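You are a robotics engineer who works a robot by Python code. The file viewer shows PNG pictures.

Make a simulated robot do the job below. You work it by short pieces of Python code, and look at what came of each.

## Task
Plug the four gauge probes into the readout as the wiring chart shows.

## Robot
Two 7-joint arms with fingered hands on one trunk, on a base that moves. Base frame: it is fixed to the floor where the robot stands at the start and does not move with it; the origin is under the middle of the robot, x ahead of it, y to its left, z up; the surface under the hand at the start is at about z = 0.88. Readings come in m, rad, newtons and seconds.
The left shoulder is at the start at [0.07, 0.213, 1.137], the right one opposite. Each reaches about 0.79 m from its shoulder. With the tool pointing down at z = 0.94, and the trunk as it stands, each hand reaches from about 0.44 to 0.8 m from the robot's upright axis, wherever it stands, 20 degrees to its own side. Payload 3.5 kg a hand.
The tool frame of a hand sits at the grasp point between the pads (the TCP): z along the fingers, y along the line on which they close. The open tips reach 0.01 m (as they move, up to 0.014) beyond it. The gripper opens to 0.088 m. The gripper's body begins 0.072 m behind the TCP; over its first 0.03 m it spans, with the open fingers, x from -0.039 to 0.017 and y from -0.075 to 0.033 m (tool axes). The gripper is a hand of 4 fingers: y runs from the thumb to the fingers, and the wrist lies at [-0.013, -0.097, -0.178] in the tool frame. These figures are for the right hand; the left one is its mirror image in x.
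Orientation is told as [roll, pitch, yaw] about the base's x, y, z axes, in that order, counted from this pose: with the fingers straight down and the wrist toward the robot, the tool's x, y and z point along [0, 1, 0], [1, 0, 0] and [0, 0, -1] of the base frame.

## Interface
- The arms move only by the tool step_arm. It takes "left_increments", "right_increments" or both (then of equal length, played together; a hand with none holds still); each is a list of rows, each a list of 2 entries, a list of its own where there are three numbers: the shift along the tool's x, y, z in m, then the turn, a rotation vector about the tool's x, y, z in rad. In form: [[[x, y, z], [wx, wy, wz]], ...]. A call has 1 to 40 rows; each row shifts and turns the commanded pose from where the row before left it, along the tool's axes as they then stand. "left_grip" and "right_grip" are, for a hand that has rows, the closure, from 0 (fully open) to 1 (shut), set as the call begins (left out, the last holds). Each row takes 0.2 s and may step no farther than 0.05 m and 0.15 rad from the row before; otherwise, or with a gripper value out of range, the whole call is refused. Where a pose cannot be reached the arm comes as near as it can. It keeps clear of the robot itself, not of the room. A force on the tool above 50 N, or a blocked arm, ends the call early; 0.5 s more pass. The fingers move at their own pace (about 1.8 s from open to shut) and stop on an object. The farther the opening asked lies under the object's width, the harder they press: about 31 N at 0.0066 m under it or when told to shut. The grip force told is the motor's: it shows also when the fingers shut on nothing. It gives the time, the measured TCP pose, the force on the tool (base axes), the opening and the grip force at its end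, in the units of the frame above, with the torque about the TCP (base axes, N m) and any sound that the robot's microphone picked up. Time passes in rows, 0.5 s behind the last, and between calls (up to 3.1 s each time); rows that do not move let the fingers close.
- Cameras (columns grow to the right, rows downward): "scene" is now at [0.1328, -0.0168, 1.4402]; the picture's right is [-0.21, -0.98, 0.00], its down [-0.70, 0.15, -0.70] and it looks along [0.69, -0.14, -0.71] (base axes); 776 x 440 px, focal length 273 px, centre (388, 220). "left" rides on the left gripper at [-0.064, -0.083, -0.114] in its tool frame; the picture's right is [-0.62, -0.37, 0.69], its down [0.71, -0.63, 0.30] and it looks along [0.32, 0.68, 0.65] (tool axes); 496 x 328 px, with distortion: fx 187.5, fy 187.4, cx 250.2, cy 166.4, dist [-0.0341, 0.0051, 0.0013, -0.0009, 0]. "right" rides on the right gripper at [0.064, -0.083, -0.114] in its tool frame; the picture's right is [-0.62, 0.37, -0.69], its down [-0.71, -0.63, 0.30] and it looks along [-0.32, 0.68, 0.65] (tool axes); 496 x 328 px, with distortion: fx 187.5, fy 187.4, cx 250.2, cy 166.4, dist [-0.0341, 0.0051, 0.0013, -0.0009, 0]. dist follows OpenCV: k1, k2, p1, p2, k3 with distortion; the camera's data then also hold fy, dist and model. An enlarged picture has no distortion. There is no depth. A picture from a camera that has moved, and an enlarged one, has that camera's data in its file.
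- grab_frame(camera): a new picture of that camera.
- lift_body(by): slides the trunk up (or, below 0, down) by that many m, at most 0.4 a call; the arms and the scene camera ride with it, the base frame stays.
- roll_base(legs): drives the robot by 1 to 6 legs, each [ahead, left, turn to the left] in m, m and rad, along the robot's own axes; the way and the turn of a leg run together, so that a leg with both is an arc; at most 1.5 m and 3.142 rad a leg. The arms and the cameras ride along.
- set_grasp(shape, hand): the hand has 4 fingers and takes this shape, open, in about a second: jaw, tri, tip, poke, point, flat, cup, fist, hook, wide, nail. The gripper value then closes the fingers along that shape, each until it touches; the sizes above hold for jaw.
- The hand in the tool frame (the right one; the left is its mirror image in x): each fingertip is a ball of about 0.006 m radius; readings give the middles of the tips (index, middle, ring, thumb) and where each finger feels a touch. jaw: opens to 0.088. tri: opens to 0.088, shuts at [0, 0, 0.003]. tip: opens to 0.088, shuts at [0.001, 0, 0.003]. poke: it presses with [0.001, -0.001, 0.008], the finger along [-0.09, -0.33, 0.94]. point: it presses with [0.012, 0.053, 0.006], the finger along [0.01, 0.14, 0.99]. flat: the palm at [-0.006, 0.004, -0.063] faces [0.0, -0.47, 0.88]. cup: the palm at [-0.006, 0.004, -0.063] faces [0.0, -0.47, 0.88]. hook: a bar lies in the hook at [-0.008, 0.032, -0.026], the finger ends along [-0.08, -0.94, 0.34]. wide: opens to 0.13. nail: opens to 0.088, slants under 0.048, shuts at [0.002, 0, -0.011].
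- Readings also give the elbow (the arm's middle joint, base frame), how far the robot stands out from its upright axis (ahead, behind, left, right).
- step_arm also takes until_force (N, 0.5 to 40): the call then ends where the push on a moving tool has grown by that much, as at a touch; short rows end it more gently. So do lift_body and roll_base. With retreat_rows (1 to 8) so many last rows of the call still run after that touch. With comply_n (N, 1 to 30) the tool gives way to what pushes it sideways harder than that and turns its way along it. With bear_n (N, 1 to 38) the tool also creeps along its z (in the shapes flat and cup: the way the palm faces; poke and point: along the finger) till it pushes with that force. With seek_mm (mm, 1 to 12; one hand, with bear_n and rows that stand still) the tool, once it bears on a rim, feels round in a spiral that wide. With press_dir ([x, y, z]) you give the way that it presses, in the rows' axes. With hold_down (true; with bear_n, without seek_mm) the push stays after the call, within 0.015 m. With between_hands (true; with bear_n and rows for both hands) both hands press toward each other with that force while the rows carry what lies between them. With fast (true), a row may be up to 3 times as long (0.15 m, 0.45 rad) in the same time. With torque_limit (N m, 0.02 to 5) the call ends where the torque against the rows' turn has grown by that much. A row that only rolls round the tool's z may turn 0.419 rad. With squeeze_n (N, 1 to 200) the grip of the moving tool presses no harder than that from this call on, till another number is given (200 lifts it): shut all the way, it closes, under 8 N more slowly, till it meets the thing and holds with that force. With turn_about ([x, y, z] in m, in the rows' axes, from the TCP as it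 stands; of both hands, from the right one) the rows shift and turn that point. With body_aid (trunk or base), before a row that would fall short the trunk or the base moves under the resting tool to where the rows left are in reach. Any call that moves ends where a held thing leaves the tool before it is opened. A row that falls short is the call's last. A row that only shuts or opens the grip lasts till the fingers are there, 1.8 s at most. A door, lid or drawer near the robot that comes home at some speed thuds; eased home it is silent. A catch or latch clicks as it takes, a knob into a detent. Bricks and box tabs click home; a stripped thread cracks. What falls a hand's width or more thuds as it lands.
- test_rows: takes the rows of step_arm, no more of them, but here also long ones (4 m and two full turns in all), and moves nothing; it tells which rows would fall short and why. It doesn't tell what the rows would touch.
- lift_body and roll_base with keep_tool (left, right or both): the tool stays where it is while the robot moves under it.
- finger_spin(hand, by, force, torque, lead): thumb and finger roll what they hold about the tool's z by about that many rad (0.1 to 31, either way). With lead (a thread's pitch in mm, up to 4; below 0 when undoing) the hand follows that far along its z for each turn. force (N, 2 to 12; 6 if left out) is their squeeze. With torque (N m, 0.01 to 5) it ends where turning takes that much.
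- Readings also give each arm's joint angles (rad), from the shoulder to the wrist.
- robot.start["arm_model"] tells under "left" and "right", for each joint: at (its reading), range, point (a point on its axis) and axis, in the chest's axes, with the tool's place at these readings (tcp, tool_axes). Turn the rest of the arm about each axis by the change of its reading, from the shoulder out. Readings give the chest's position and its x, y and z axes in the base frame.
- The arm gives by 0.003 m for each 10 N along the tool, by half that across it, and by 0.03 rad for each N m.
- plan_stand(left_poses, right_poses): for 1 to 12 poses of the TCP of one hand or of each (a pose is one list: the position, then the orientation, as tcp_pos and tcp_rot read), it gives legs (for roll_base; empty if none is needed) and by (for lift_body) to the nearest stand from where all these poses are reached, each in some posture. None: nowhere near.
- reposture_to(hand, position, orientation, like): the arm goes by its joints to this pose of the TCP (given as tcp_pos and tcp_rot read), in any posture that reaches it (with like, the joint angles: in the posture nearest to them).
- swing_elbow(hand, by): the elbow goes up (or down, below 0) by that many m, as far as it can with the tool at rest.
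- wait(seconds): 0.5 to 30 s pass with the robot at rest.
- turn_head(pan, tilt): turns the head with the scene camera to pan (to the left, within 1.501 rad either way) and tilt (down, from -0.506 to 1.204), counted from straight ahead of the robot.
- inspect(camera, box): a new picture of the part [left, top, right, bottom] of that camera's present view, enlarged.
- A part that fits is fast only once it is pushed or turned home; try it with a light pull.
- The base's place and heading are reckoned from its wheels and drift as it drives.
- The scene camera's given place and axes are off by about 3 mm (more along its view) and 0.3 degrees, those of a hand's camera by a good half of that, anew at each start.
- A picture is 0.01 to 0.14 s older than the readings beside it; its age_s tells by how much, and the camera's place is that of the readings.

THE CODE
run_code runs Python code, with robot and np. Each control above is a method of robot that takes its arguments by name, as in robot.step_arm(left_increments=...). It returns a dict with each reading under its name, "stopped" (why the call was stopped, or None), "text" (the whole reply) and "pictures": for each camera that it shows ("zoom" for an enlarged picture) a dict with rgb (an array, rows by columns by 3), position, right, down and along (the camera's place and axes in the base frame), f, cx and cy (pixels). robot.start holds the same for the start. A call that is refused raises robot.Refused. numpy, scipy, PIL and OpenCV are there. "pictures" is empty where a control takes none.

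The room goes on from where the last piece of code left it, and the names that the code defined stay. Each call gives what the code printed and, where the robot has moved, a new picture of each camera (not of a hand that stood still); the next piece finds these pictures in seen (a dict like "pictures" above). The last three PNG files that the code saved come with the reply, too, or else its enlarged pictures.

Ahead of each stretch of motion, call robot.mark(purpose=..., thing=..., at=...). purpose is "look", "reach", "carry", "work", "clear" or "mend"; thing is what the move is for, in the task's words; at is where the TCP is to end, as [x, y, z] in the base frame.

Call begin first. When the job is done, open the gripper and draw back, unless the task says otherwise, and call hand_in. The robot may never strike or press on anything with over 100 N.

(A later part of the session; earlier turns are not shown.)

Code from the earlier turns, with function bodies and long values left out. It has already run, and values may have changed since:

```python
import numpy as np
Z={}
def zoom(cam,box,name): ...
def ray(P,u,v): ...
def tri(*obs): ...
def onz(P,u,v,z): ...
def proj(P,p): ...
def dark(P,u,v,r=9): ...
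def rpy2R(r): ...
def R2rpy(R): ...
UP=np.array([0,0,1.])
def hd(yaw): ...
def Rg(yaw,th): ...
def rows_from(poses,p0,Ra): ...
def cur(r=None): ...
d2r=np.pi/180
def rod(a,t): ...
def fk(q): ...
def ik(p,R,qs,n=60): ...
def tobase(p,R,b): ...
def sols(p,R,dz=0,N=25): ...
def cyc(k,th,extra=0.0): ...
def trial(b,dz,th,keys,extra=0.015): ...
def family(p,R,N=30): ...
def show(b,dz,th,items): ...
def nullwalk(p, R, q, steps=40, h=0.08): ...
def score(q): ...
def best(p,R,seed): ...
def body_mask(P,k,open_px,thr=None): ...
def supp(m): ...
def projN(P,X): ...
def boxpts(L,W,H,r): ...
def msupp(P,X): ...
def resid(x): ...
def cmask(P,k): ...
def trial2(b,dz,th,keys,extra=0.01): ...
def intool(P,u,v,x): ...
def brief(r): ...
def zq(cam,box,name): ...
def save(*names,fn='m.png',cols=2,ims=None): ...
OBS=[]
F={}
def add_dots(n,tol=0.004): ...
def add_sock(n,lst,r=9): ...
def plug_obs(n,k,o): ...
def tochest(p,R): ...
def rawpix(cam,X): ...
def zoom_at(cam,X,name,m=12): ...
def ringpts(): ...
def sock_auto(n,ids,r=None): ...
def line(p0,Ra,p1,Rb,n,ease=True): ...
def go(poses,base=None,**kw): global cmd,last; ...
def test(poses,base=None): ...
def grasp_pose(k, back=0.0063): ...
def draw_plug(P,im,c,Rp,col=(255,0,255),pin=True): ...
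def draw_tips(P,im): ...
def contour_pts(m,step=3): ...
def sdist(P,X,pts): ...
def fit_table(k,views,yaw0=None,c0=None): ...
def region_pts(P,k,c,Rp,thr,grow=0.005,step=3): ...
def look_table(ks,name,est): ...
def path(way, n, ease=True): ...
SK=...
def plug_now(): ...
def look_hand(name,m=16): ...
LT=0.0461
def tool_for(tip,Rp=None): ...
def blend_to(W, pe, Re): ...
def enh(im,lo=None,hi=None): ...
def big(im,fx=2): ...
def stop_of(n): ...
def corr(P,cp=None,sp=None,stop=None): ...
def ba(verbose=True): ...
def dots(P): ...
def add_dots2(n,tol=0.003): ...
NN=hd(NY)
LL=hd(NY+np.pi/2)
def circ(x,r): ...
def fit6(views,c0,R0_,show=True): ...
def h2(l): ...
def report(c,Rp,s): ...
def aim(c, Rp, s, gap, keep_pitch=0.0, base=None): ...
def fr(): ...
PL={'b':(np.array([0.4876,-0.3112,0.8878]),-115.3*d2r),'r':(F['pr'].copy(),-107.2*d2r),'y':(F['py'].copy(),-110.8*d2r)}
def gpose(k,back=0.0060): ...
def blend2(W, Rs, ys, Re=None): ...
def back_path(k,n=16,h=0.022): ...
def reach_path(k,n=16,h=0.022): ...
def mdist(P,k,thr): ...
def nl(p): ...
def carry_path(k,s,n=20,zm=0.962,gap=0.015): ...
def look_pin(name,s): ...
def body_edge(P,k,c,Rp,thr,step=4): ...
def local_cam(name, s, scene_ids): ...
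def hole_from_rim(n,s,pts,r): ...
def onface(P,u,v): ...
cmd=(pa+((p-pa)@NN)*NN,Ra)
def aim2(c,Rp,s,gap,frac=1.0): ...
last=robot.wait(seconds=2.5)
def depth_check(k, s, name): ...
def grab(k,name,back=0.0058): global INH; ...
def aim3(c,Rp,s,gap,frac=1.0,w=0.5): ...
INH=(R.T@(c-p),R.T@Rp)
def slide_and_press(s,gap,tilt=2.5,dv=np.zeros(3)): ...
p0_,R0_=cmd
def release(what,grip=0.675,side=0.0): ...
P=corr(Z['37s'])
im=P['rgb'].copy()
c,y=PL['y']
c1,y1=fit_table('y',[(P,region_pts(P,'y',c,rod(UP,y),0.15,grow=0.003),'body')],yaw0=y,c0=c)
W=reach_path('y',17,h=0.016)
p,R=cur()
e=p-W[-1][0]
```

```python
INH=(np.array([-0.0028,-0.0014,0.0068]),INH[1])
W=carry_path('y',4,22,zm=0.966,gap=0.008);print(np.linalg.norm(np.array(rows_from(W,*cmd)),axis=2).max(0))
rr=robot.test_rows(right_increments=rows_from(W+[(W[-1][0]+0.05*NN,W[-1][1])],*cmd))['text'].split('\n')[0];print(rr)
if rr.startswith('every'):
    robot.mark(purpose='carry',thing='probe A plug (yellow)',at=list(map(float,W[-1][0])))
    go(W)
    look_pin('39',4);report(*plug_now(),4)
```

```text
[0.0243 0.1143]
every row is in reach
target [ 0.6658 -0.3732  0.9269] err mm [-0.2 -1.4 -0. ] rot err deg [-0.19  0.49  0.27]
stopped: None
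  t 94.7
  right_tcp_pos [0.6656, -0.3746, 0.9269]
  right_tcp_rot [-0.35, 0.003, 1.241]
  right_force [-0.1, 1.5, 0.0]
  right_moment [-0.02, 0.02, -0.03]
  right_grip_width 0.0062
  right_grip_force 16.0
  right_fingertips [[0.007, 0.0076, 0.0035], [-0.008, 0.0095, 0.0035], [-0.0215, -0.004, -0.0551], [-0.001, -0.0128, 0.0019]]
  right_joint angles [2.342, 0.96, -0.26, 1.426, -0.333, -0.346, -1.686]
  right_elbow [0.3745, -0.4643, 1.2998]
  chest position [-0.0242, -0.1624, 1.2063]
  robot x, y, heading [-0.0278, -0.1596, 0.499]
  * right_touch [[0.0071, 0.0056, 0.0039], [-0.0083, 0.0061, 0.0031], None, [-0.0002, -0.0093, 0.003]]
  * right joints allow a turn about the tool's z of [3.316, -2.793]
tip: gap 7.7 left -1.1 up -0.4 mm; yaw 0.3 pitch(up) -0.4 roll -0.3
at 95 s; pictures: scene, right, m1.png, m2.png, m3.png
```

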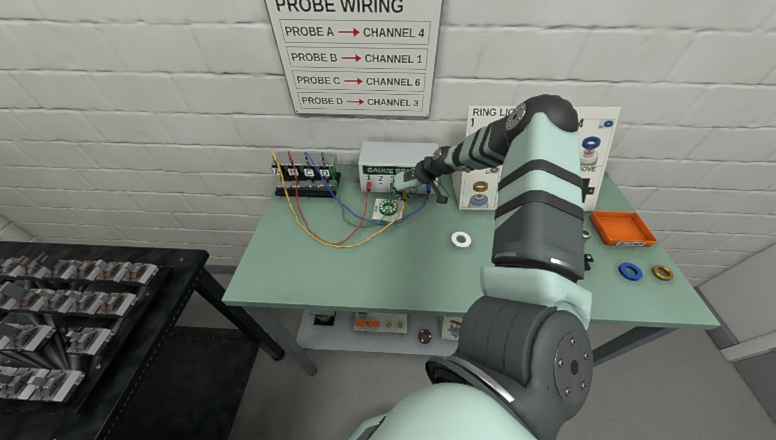

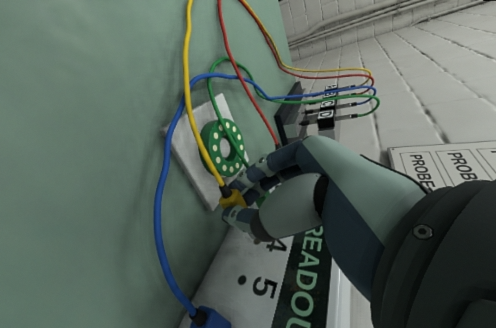

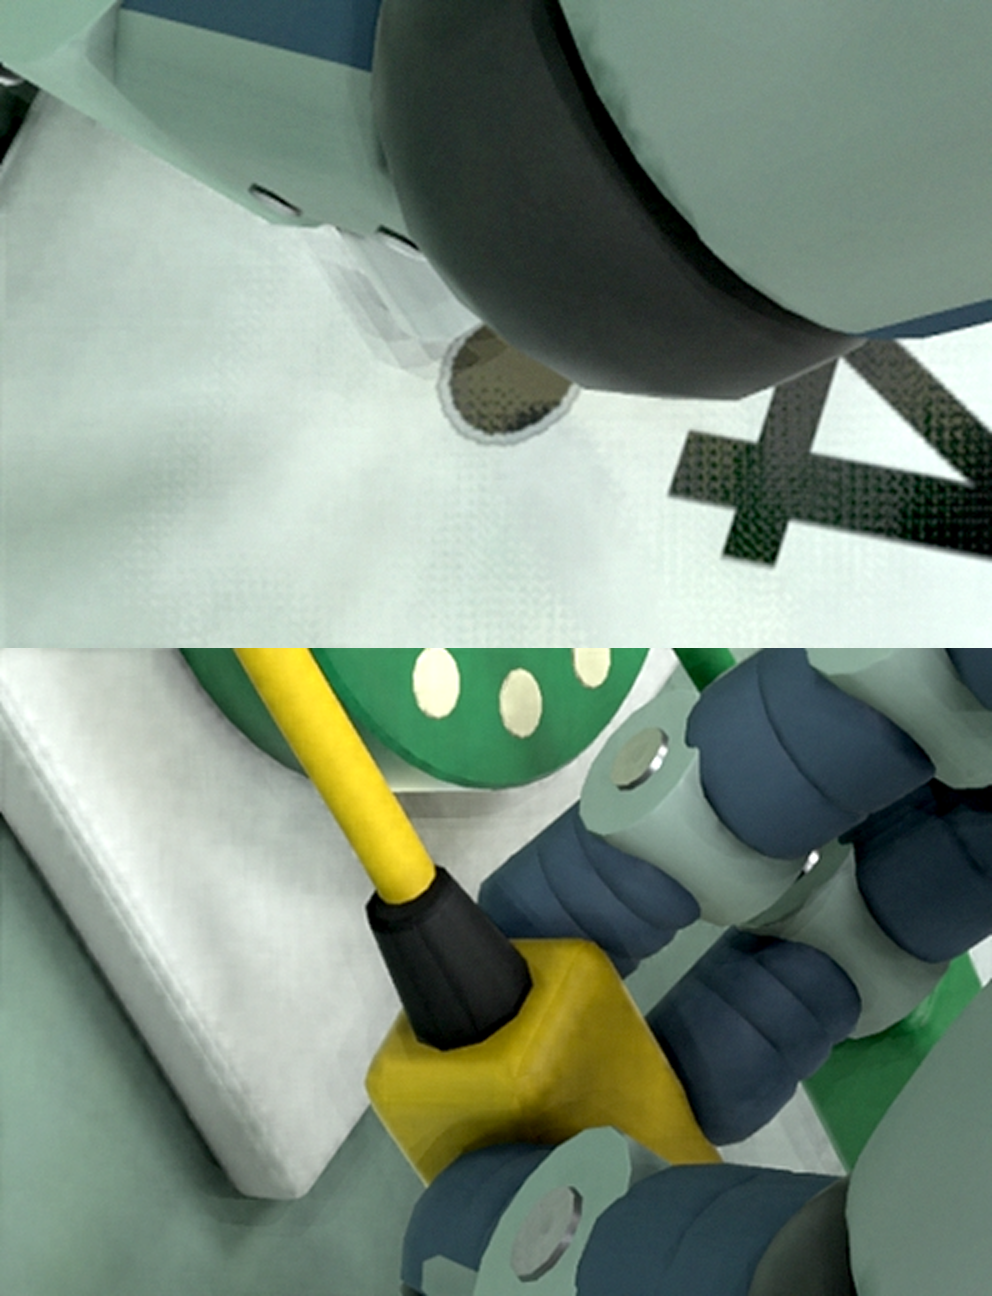

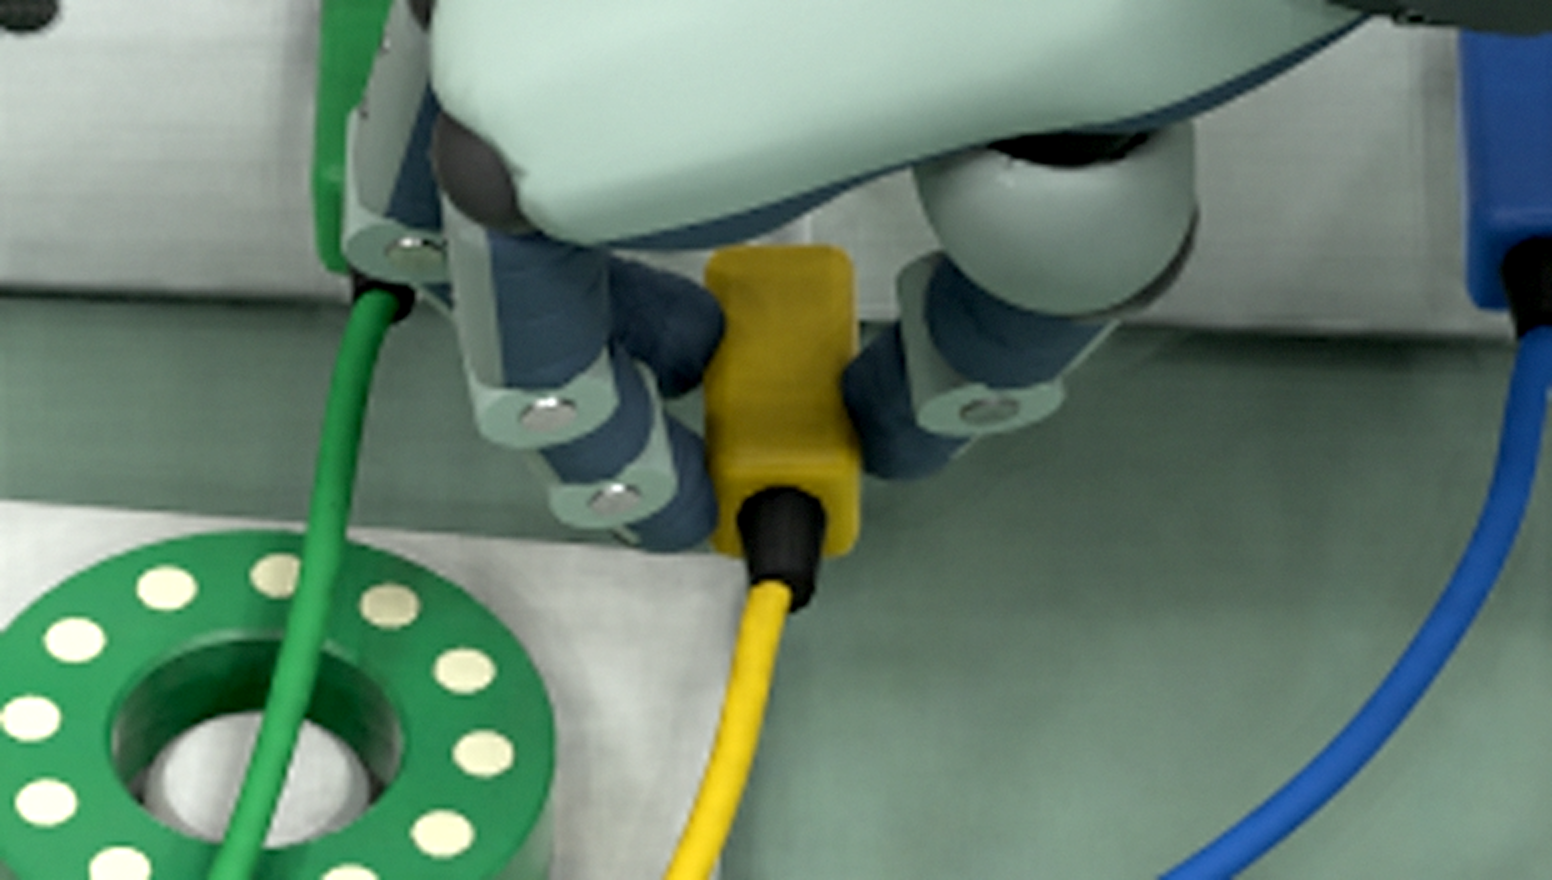

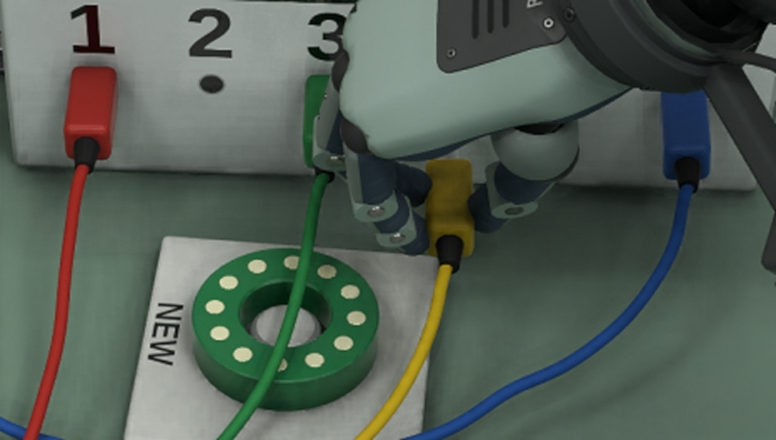

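```python
zoom_at('right',[F['s5']],'39rs',16);sock_auto('39rs',[5])
uv=hole_from_rim('39pin',4,h2([(437,385),(448,422),(475,442),(510,443),(550,425),(578,392)]),0.0045);OBS.append(('39pin','s4',uv[0],uv[1],0.0008*Z['39pin']['f']));sock_auto('39s',[2]);add_dots2('39s');ba(False)
for i in (1,3,4,6): SK[i]=F['s%d'%i].copy()
Pp,Pr,Ps=corr(Z['39pin']),corr(Z['39rear']),corr(Z['39body'])
V=[(Pp,h2([(350,240),(385,290),(412,330),(432,343),(455,340),(475,322)]),'pin',0.0004),
(Pr,h2([(402,362),(380,400),(365,435),(395,488),(428,538),(515,291),(555,290),(592,293),(612,318),(645,372),(685,445),(722,512)]),'body',0.0003),
(Pr,h2([(366,258),(390,320),(412,385),(447,222),(488,275),(528,325)]),'boot',0.0005),
(Ps,h2([(720,250),(770,247),(835,246),(852,265),(856,330),(860,480),(859,535),(843,554),(725,555),(713,540),(705,268),(705,420)]),'body',0.0004),
(Ps,h2([(738,525),(752,590),(826,525),(814,595)]),'boot',0.0005)]
c,Rp=fit6(V,*plug_now(),show=False);report(c,Rp,4);report(*plug_now(),4)
d=c+LT*Rp[:,0]-SK[4];off=d-(d@NN)*NN
if np.linalg.norm(off)<0.006:
    p,R=cur();INH=(R.T@(c-p),R.T@Rp);print(INH[0])
    pb_,Rb_=aim3(c,Rp,4,0.0033)
    robot.mark(purpose='work',thing='probe A plug (yellow) into channel 4',at=list(map(float,pb_+0.034*NN)))
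    go(line(*cmd,pb_,Rb_,3,False))
    fr();report(*plug_now(),4);look_pin('40',4)
```

```text
39rs 5 [247.9 164.5] 238.1 181.6 5828
hole shift mm [-1.0419 -0.236 ]
39s 2 [211.3  84. ] 211.3 84.0 341
39s 11 [np.float64(0.4), np.float64(0.1), np.float64(0.0), np.float64(0.1), np.float64(0.3), np.float64(0.1), np.float64(0.2), np.float64(0.1), np.float64(0.2), np.float64(0.1), np.float64(0.1)]
x [ 0.0009 -0.0007 -0.0007 -0.0519 -0.0172  0.0268 -0.0149 -0.0167] rms 0.45 tip sd mm [0.2908 0.4675]
tip: gap 6.7 left -0.2 up -0.3 mm; yaw 1.8 pitch(up) 0.5 roll -3.3
tip: gap 7.6 left -0.8 up -0.4 mm; yaw 0.3 pitch(up) -0.4 roll -0.3
[-0.0034 -0.0021  0.0078]
target [ 0.6697 -0.3733  0.9277] err mm [ 0.5 -0.1  1.6] rot err deg [-0.28  0.03  0.28]
stopped: None
  t 95.8
  right_tcp_pos [0.6702, -0.3734, 0.9293]
  right_tcp_rot [-0.349, 0.002, 1.209]
  right_force [0.5, -0.3, -0.2]
  right_moment [0.01, -0.03, 0.02]
  right_grip_width 0.0065
  right_grip_force 15.9
  right_fingertips [[0.0051, 0.0089, 0.0034], [-0.008, 0.0095, 0.0035], [-0.0215, -0.004, -0.0551], [-0.001, -0.0128, 0.0019]]
  right_joint angles [2.339, 0.956, -0.25, 1.422, -0.318, -0.33, -1.658]
  right_elbow [0.3723, -0.4643, 1.3013]
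  chest position [-0.0243, -0.1623, 1.2063]
  robot x, y, heading [-0.0278, -0.1596, 0.499]
  * right_touch [[0.0048, 0.0057, 0.0041], [-0.0075, 0.0055, 0.0028], None, [-0.0009, -0.0096, 0.0029]]
  * right joints allow a turn about the tool's z of [3.316, -2.967]
force along/left/up [ 0.6 -0.1 -0.2] TCP along 0.7551 None
tip: gap 2.8 left 0.7 up 2.0 mm; yaw 0.0 pitch(up) 0.5 roll -3.3
at 96 s; pictures: scene, right, m1.png, m2.png, m3.png
```

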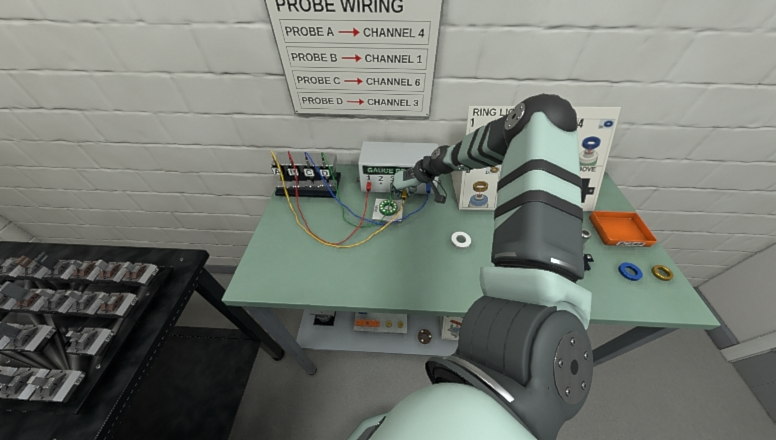

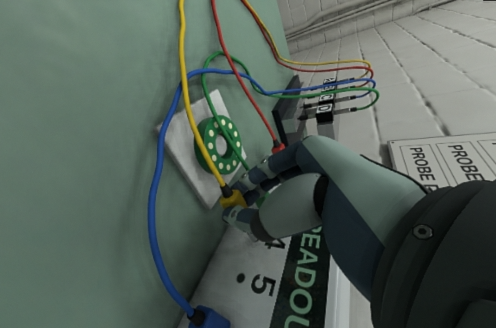

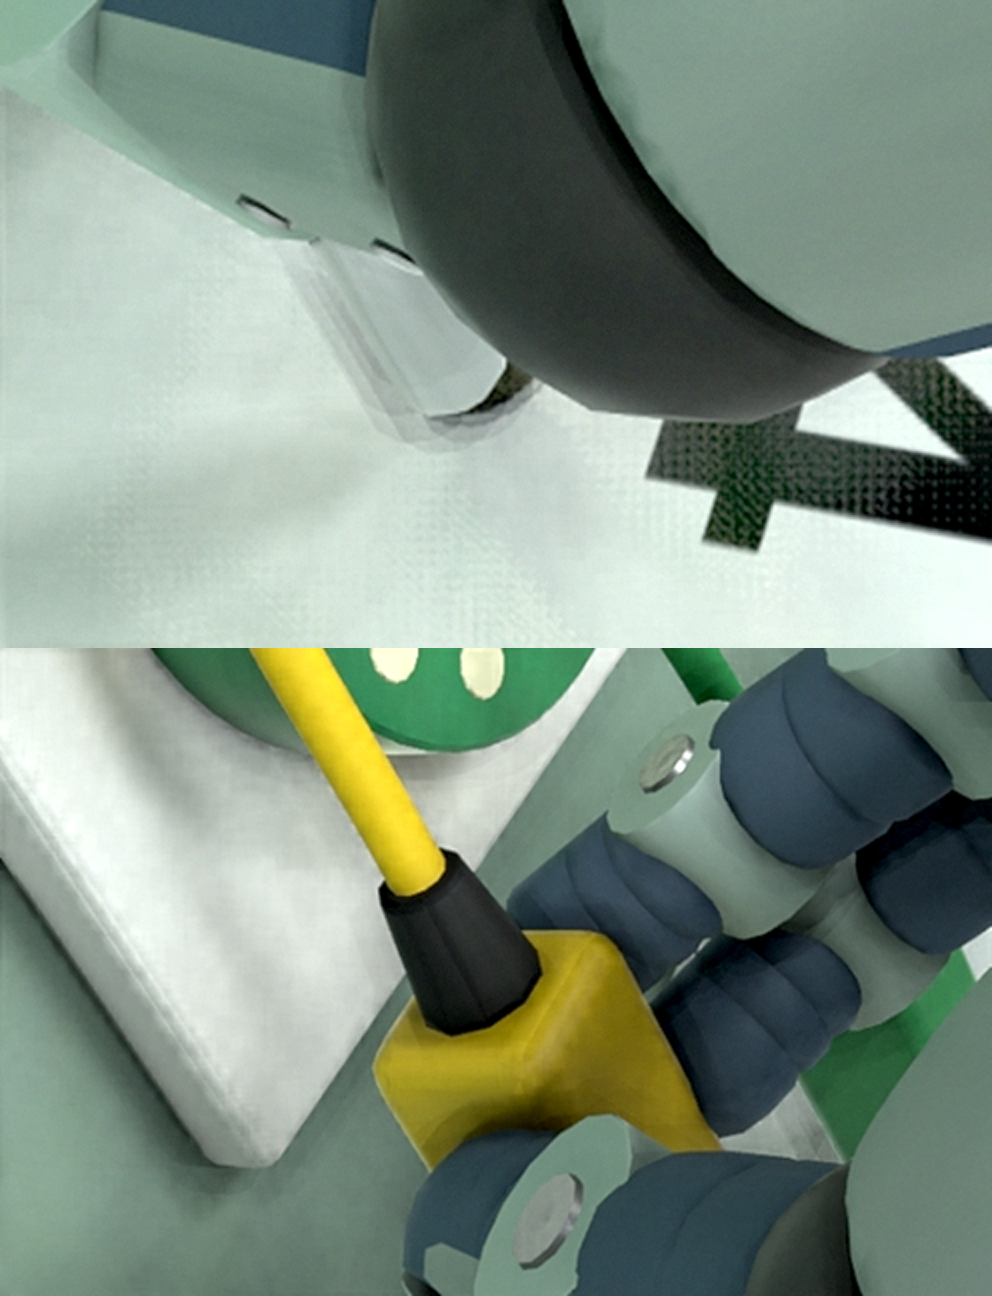

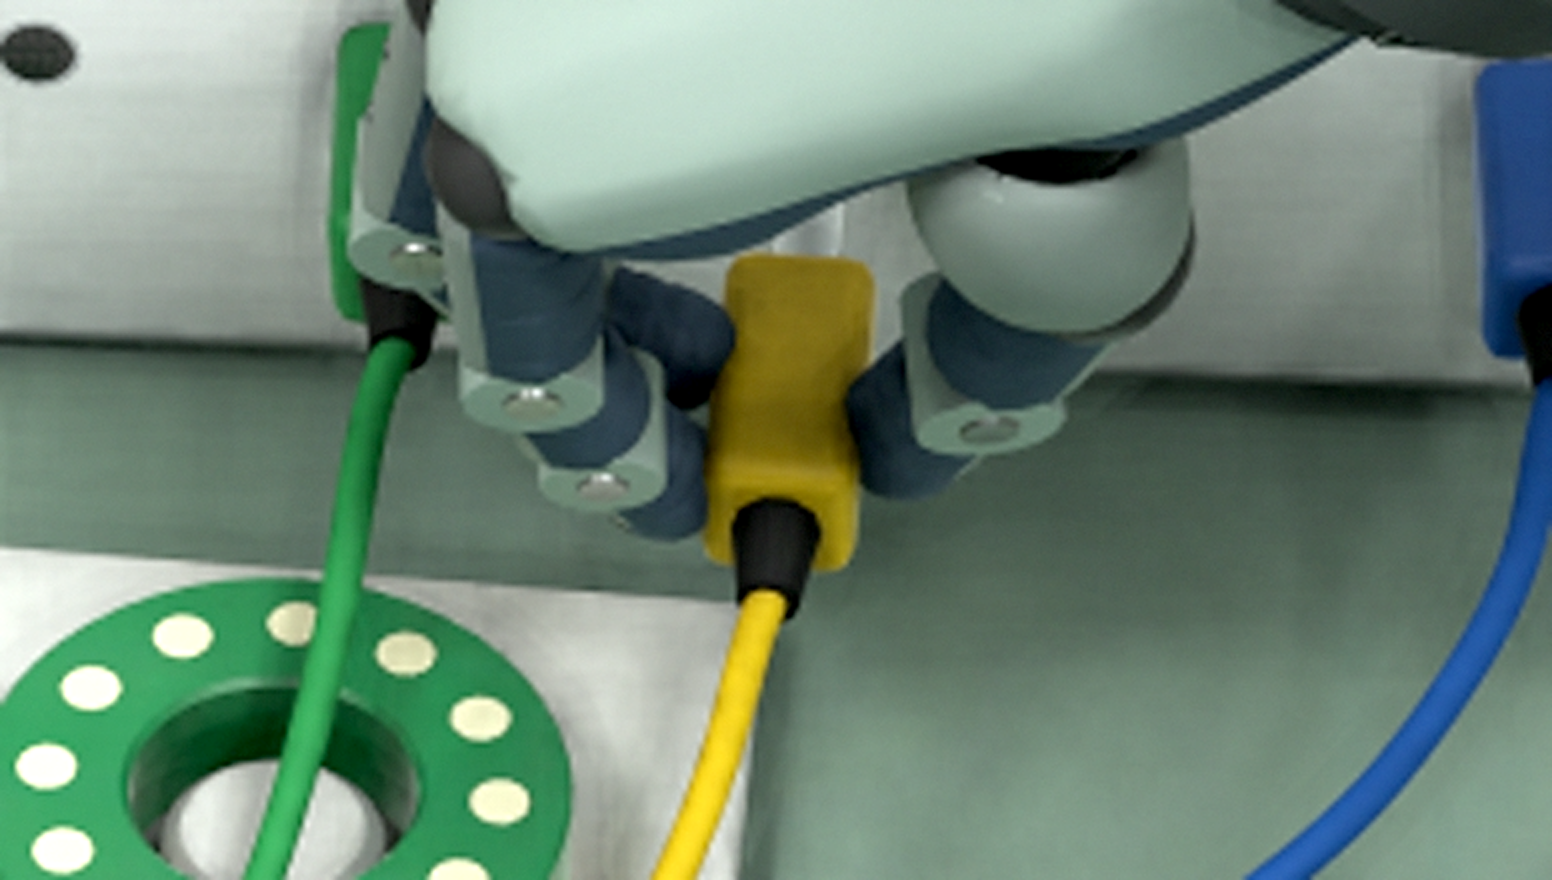

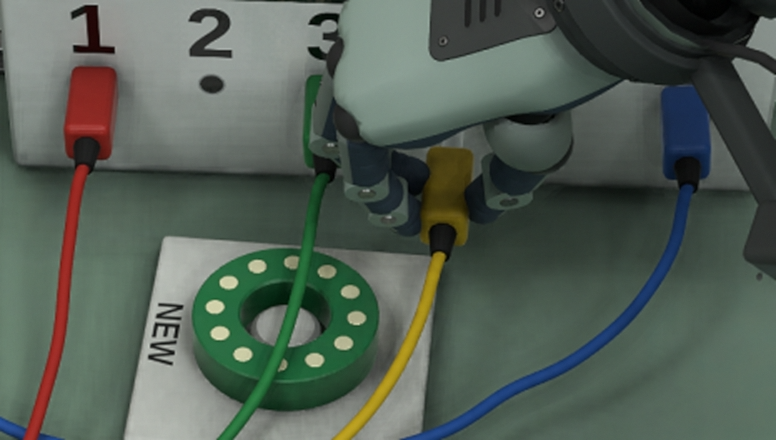

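```python
zoom_at('right',[F['s5']],'40rs',16);sock_auto('40rs',[5])
uv=hole_from_rim('40pin',4,h2([(432,425),(470,428),(510,413),(540,385)]),0.0045);OBS.append(('40pin','s4',uv[0],uv[1],0.0012*Z['40pin']['f']));sock_auto('40s',[2]);add_dots2('40s');ba(False)
Pp,Pr,Ps=corr(Z['40pin']),corr(Z['40rear']),corr(Z['40body'])
V=[(Pp,h2([(325,250),(370,335),(405,398),(428,415),(465,412),(492,392),(506,362)]),'pin',0.0003),
(Pr,h2([(412,350),(388,385),(373,420),(400,472),(428,520),(528,282),(565,281),(600,285),(620,310),(652,365),(688,435),(720,500)]),'body',0.0003),
(Pr,h2([(378,245),(400,305),(424,368),(458,208),(498,258),(538,312)]),'boot',0.0005),
(Ps,h2([(745,255),(800,255),(858,258),(873,280),(868,350),(858,490),(854,550),(838,571),(720,565),(704,545),(727,272),(710,410)]),'body',0.0004),
(Ps,h2([(734,535),(738,600),(820,540),(800,605)]),'boot',0.0005)]
c,Rp=fit6(V,*plug_now());report(c,Rp,4);report(*plug_now(),4)
```

```text
40rs 5 [252.  161.6] 255.1 161.3 5833
hole shift mm [-0.2703 -0.1262]
40s 2 [211.6  84.1] 211.4 84.0 339
40s 11 [np.float64(0.5), np.float64(0.1), np.float64(0.1), np.float64(0.1), np.float64(0.3), np.float64(0.1), np.float64(0.2), np.float64(0.1), np.float64(0.1), np.float64(0.1), np.float64(0.1)]
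x [ 0.0005 -0.0013 -0.0015  0.0159 -0.0131 -0.053  -0.0187 -0.0162] rms 0.55 tip sd mm [0.2341 0.2964]
tip: gap 2.3 left -3.1 up 1.3 mm; yaw -3.0 pitch(up) 1.4 roll -2.3
tip: gap 2.8 left 0.7 up 2.0 mm; yaw 0.0 pitch(up) 0.5 roll -3.3
at 96 s; pictures: m1.png
```

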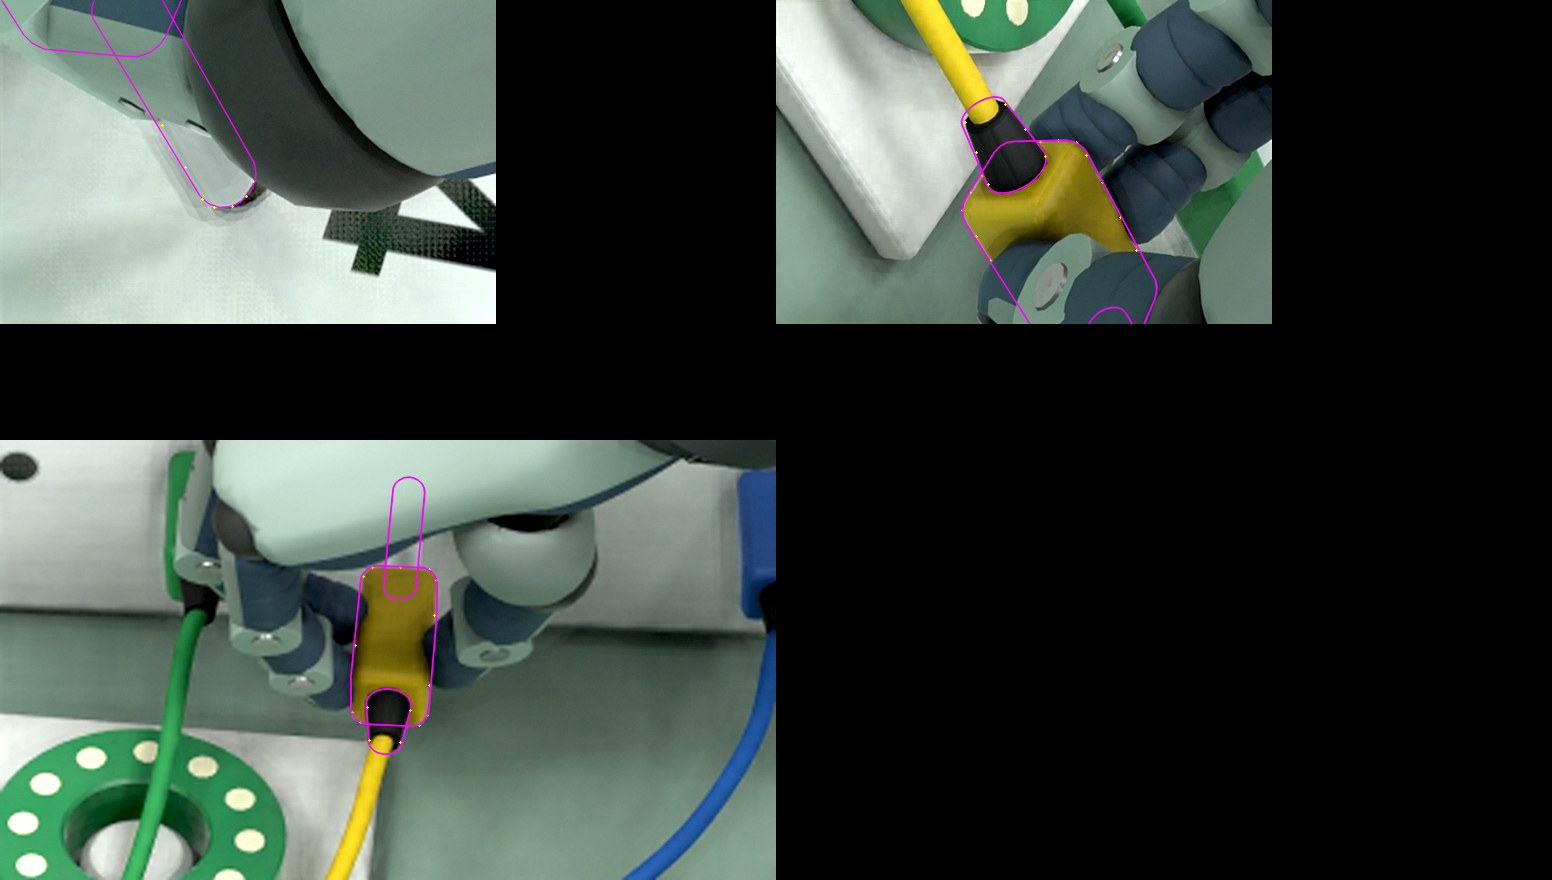

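```python
p,R=cur();INH=(R.T@(c-p),R.T@Rp);print(INH[0])
pb_,Rb_=aim3(c,Rp,4,0.0023,frac=0.7,w=0.3)
go(line(*cmd,pb_,Rb_,2,False))
fr();report(*plug_now(),4);look_pin('41',4)
```

```text
[-0.0035 -0.0035  0.0093]
target [ 0.6701 -0.3722  0.9278] err mm [ 0.5 -1.1 -0.2] rot err deg [-0.3   0.28  0.02]
stopped: None
  t 96.7
  right_tcp_pos [0.6706, -0.3733, 0.9276]
  right_tcp_rot [-0.328, 0.004, 1.241]
  right_force [0.2, -0.8, 0.1]
  right_moment [0.01, 0.0, -0.04]
  right_grip_width 0.0062
  right_grip_force 16.7
  right_fingertips [[0.0042, 0.0083, 0.0045], [-0.0053, 0.0091, 0.0034], [-0.0215, -0.004, -0.0551], [-0.001, -0.0128, 0.0019]]
  right_joint angles [2.311, 0.956, -0.23, 1.381, -0.33, -0.391, -1.656]
  right_elbow [0.376, -0.4657, 1.2981]
  chest position [-0.0242, -0.1624, 1.2063]
  robot x, y, heading [-0.0278, -0.1596, 0.499]
  * right_touch [[0.0056, 0.0055, 0.0046], [-0.0051, 0.0054, 0.0026], None, [-0.0011, -0.0094, 0.0037]]
  * right joints allow a turn about the tool's z of [3.316, -2.793]
force along/left/up [ 0.4 -0.7  0.1] TCP along 0.7554 None
tip: gap 2.0 left -1.2 up -1.5 mm; yaw -1.2 pitch(up) 0.2 roll -2.4
at 97 s; pictures: scene, m1.png, m2.png, m3.png
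```

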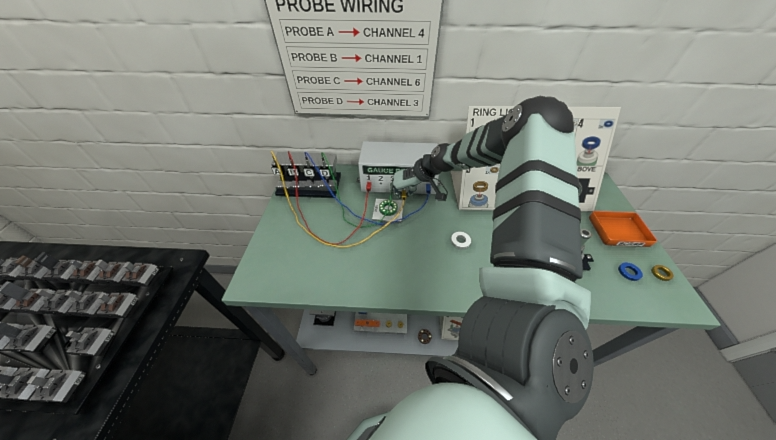

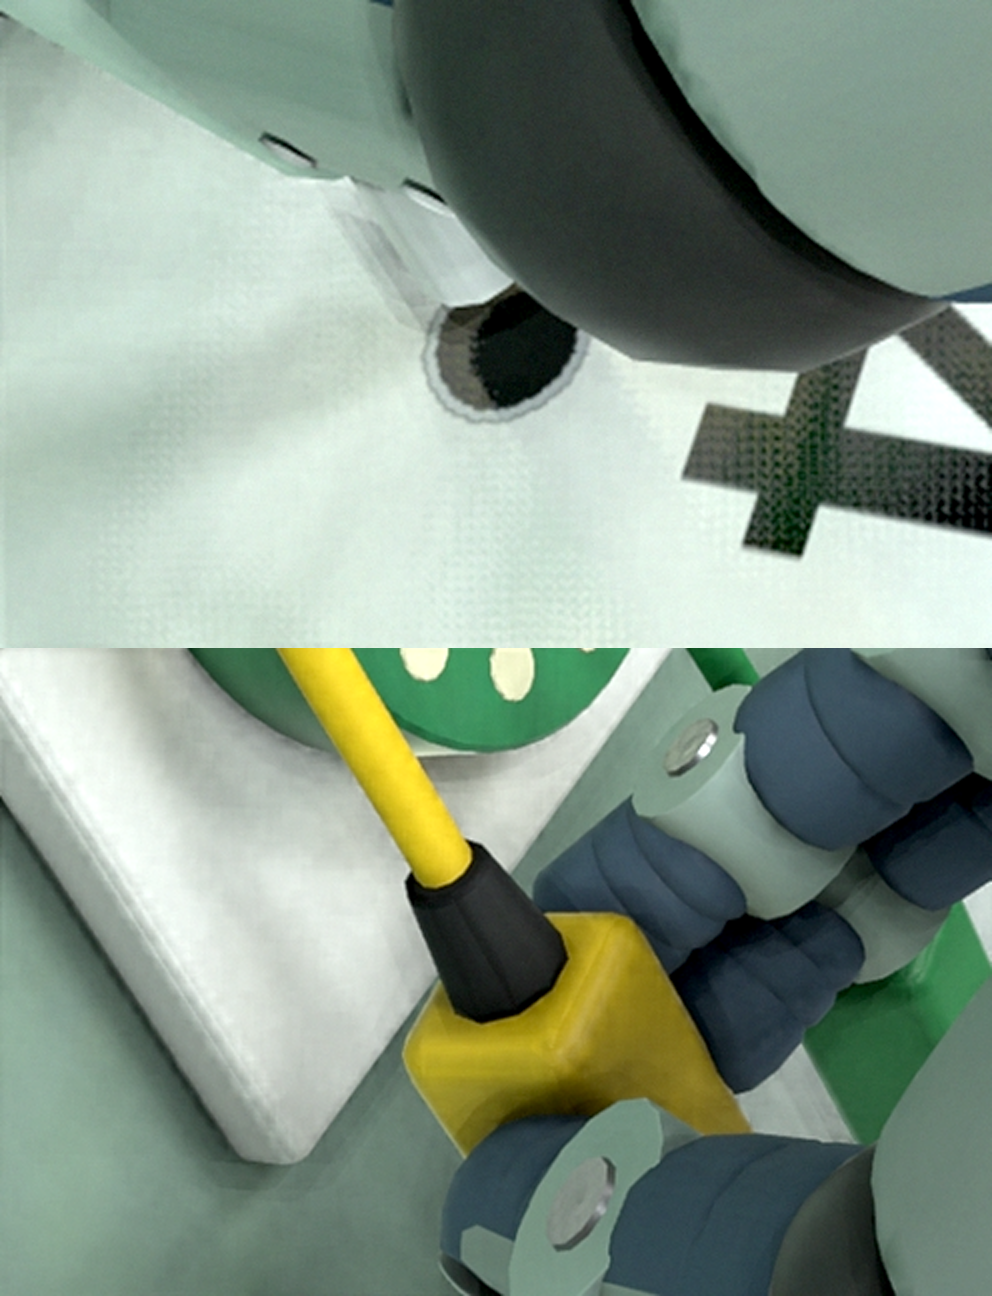

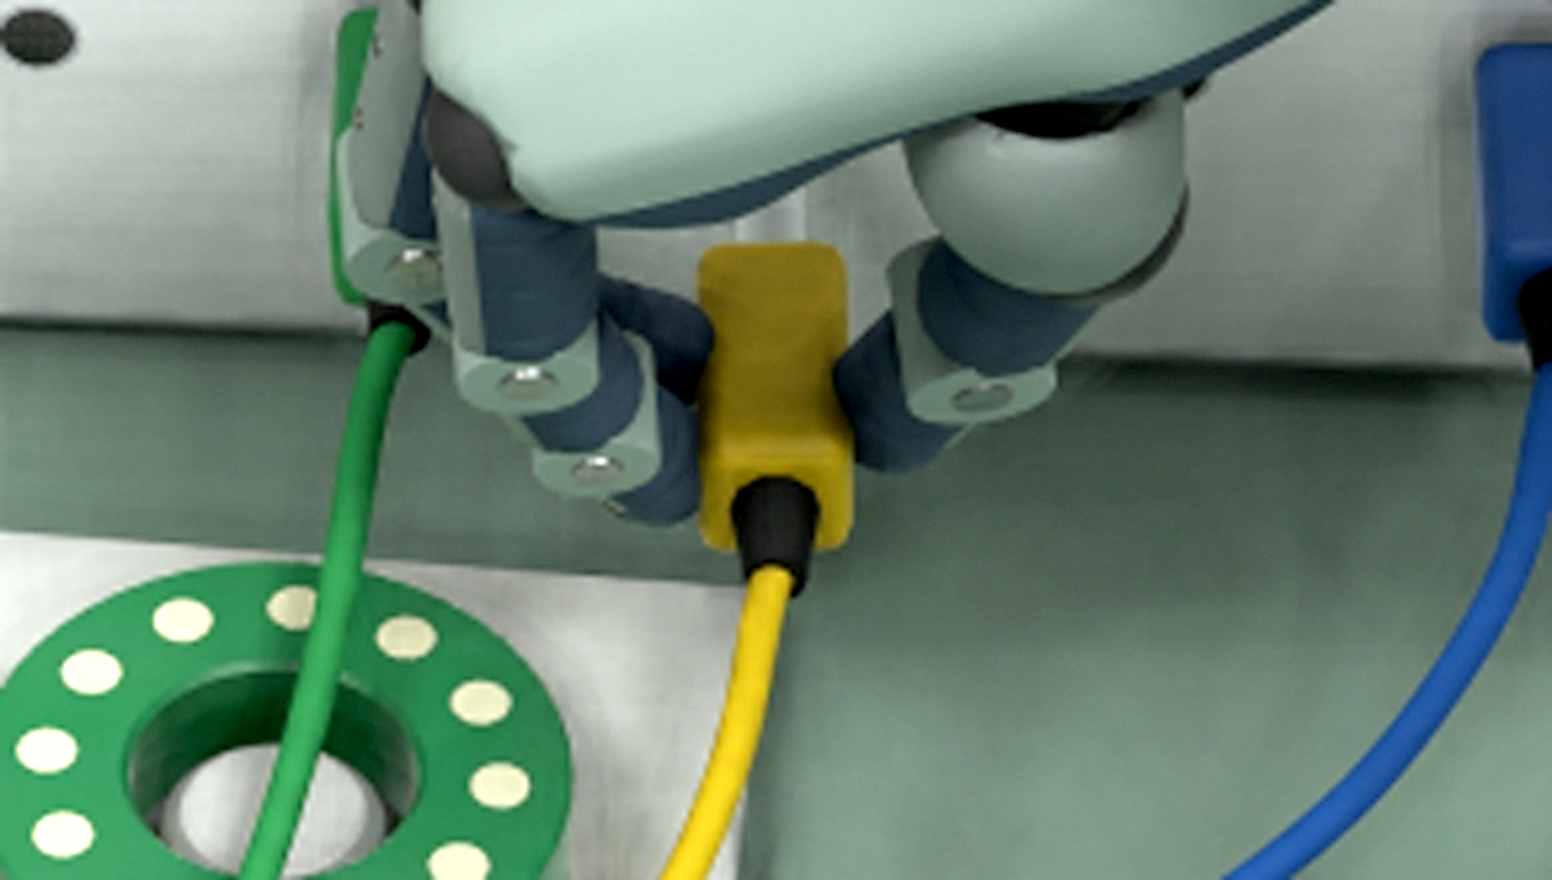

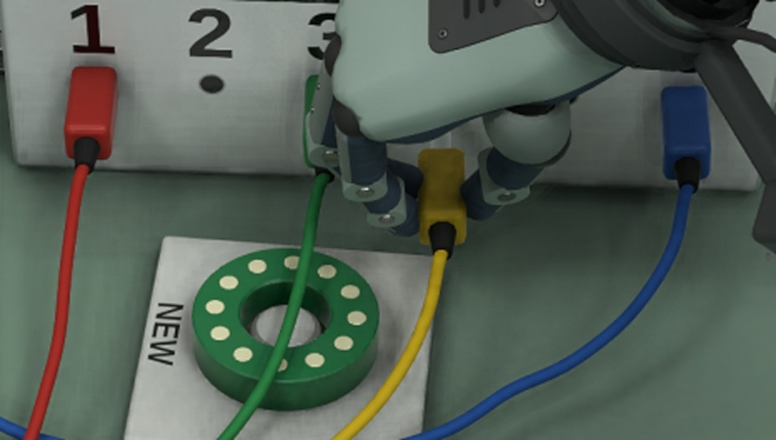

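```python
uv=hole_from_rim('41pin',4,h2([(421,360),(432,398),(460,418),(495,422),(535,408),(570,380),(590,340)]),0.0045);OBS.append(('41pin','s4',uv[0],uv[1],0.0007*Z['41pin']['f']));sock_auto('41s',[2]);add_dots2('41s');ba(False)
Pp,Pr,Ps=corr(Z['41pin']),corr(Z['41rear']),corr(Z['41body'])
V=[(Pp,h2([(368,195),(400,245),(435,297),(455,308),(485,303),(510,288)]),'pin',0.0003),
(Pr,h2([(440,338),(418,372),(402,408),(432,460),(462,510),(552,264),(590,263),(625,266),(645,292),(678,348),(712,415),(750,482)]),'body',0.0003),
(Pr,h2([(405,232),(430,295),(453,358),(485,198),(525,250),(566,300)]),'boot',0.0005),
(Ps,h2([(715,246),(770,242),(828,241),(845,260),(848,330),(853,470),(852,530),(836,549),(718,550),(702,535),(698,265),(700,410)]),'body',0.0004),
(Ps,h2([(732,515),(745,578),(819,515),(808,582)]),'boot',0.0005)]
c,Rp=fit6(V,*plug_now(),show=False);report(c,Rp,4)
d=c+LT*Rp[:,0]-SK[4];off=d-(d@NN)*NN
p,R=cur();INH=(R.T@(c-p),R.T@Rp)
if np.linalg.norm(off)<0.0028:
    p0_,R0_=cmd;p1_=p0_-0.8*off+0.0003*UP
    go([(p1_,R0_)]+line(p1_,R0_,p1_+(0.012-d@NN)*NN,R0_,6,False),until_force=8);fr()
    if not last['stopped']:
        p0_,R0_=cmd;c,Rp=plug_now();D=rod(LL,-2*d2r)
        go(line(p0_,R0_,c+D@(p0_-c)+0.027*NN,D@R0_,8,False),until_force=17,right_grip=1.0,squeeze_n=23);fr()
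    report(*plug_now(),4);look_hand('42');depth_check('y',4,'42')
```

```text
hole shift mm [-0.665  -0.7197]
41s 2 [211.2  83.9] 211.4 84.0 335
41s 11 [np.float64(0.3), np.float64(0.1), np.float64(0.1), np.float64(0.1), np.float64(0.2), np.float64(0.2), np.float64(0.2), np.float64(0.2), np.float64(0.2), np.float64(0.1), np.float64(0.1)]
x [-0.0002  0.0009  0.0016 -0.0223  0.018   0.0524 -0.0056 -0.0191] rms 0.55 tip sd mm [0.2526 0.3788]
tip: gap 2.1 left 2.1 up -0.8 mm; yaw 1.8 pitch(up) -1.0 roll -3.7
target [ 0.683  -0.3784  0.9287] err mm [ 0.3 -0.9 -0.7] rot err deg [-0.26  0.39  0.13]
stopped: None
  t 98.6
  right_tcp_pos [0.6833, -0.3793, 0.928]
  right_tcp_rot [-0.326, 0.004, 1.243]
  right_force [-0.3, 0.9, -0.3]
  right_moment [0.0, 0.02, 0.05]
  right_grip_width 0.0062
  right_grip_force 16.1
  right_fingertips [[0.0056, 0.0095, 0.004], [-0.008, 0.009, 0.0042], [-0.0215, -0.004, -0.0551], [-0.001, -0.0128, 0.0019]]
  right_joint angles [2.257, 0.963, -0.188, 1.3, -0.34, -0.435, -1.639]
  right_elbow [0.381, -0.4611, 1.2894]
  chest position [-0.0245, -0.1621, 1.2063]
  robot x, y, heading [-0.0278, -0.1596, 0.499]
  * right_touch [[0.0065, 0.0062, 0.0038], [-0.0083, 0.0061, 0.0035], None, [-0.0003, -0.0087, 0.0036]]
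  * right joints allow a turn about the tool's z of [3.142, -2.967]
force along/left/up [-0.6  0.8 -0.3] TCP along 0.7694 None
target [ 0.7083 -0.3871  0.9285] err mm [-4.3  2.8  1. ] rot err deg [-0.12  0.27  0.64]
stopped: None
  t 100.7
  right_tcp_pos [0.704, -0.3843, 0.9295]
  right_tcp_rot [-0.362, 0.001, 1.252]
  right_force [-9.1, 3.2, 3.8]
  right_moment [-0.03, -0.01, 0.05]
  right_grip_width 0.007
  right_grip_force 23.3
  right_fingertips [[0.005, 0.0093, 0.0035], [-0.0073, 0.0082, 0.0032], [-0.0215, -0.004, -0.0551], [0.0043, -0.0132, 0.0019]]
  right_joint angles [2.14, 0.969, -0.101, 1.157, -0.372, -0.485, -1.623]
  right_elbow [0.386, -0.456, 1.2723]
  chest position [-0.0271, -0.1608, 1.2076]
  robot x, y, heading [-0.0279, -0.1596, 0.499]
  * right_touch [[0.0046, 0.006, 0.0032], [-0.0068, 0.0045, 0.0025], None, [0.0052, -0.0096, 0.0028]]
  * right joints allow a turn about the tool's z of [2.967, -0.873]
force along/left/up [-9.6  0.1  3.8] TCP along 0.7906 None
tip: gap -33.2 left 3.1 up 2.8 mm; yaw 2.4 pitch(up) 0.9 roll -3.6
at 101 s; pictures: scene, right, m1.png, m2.png
```

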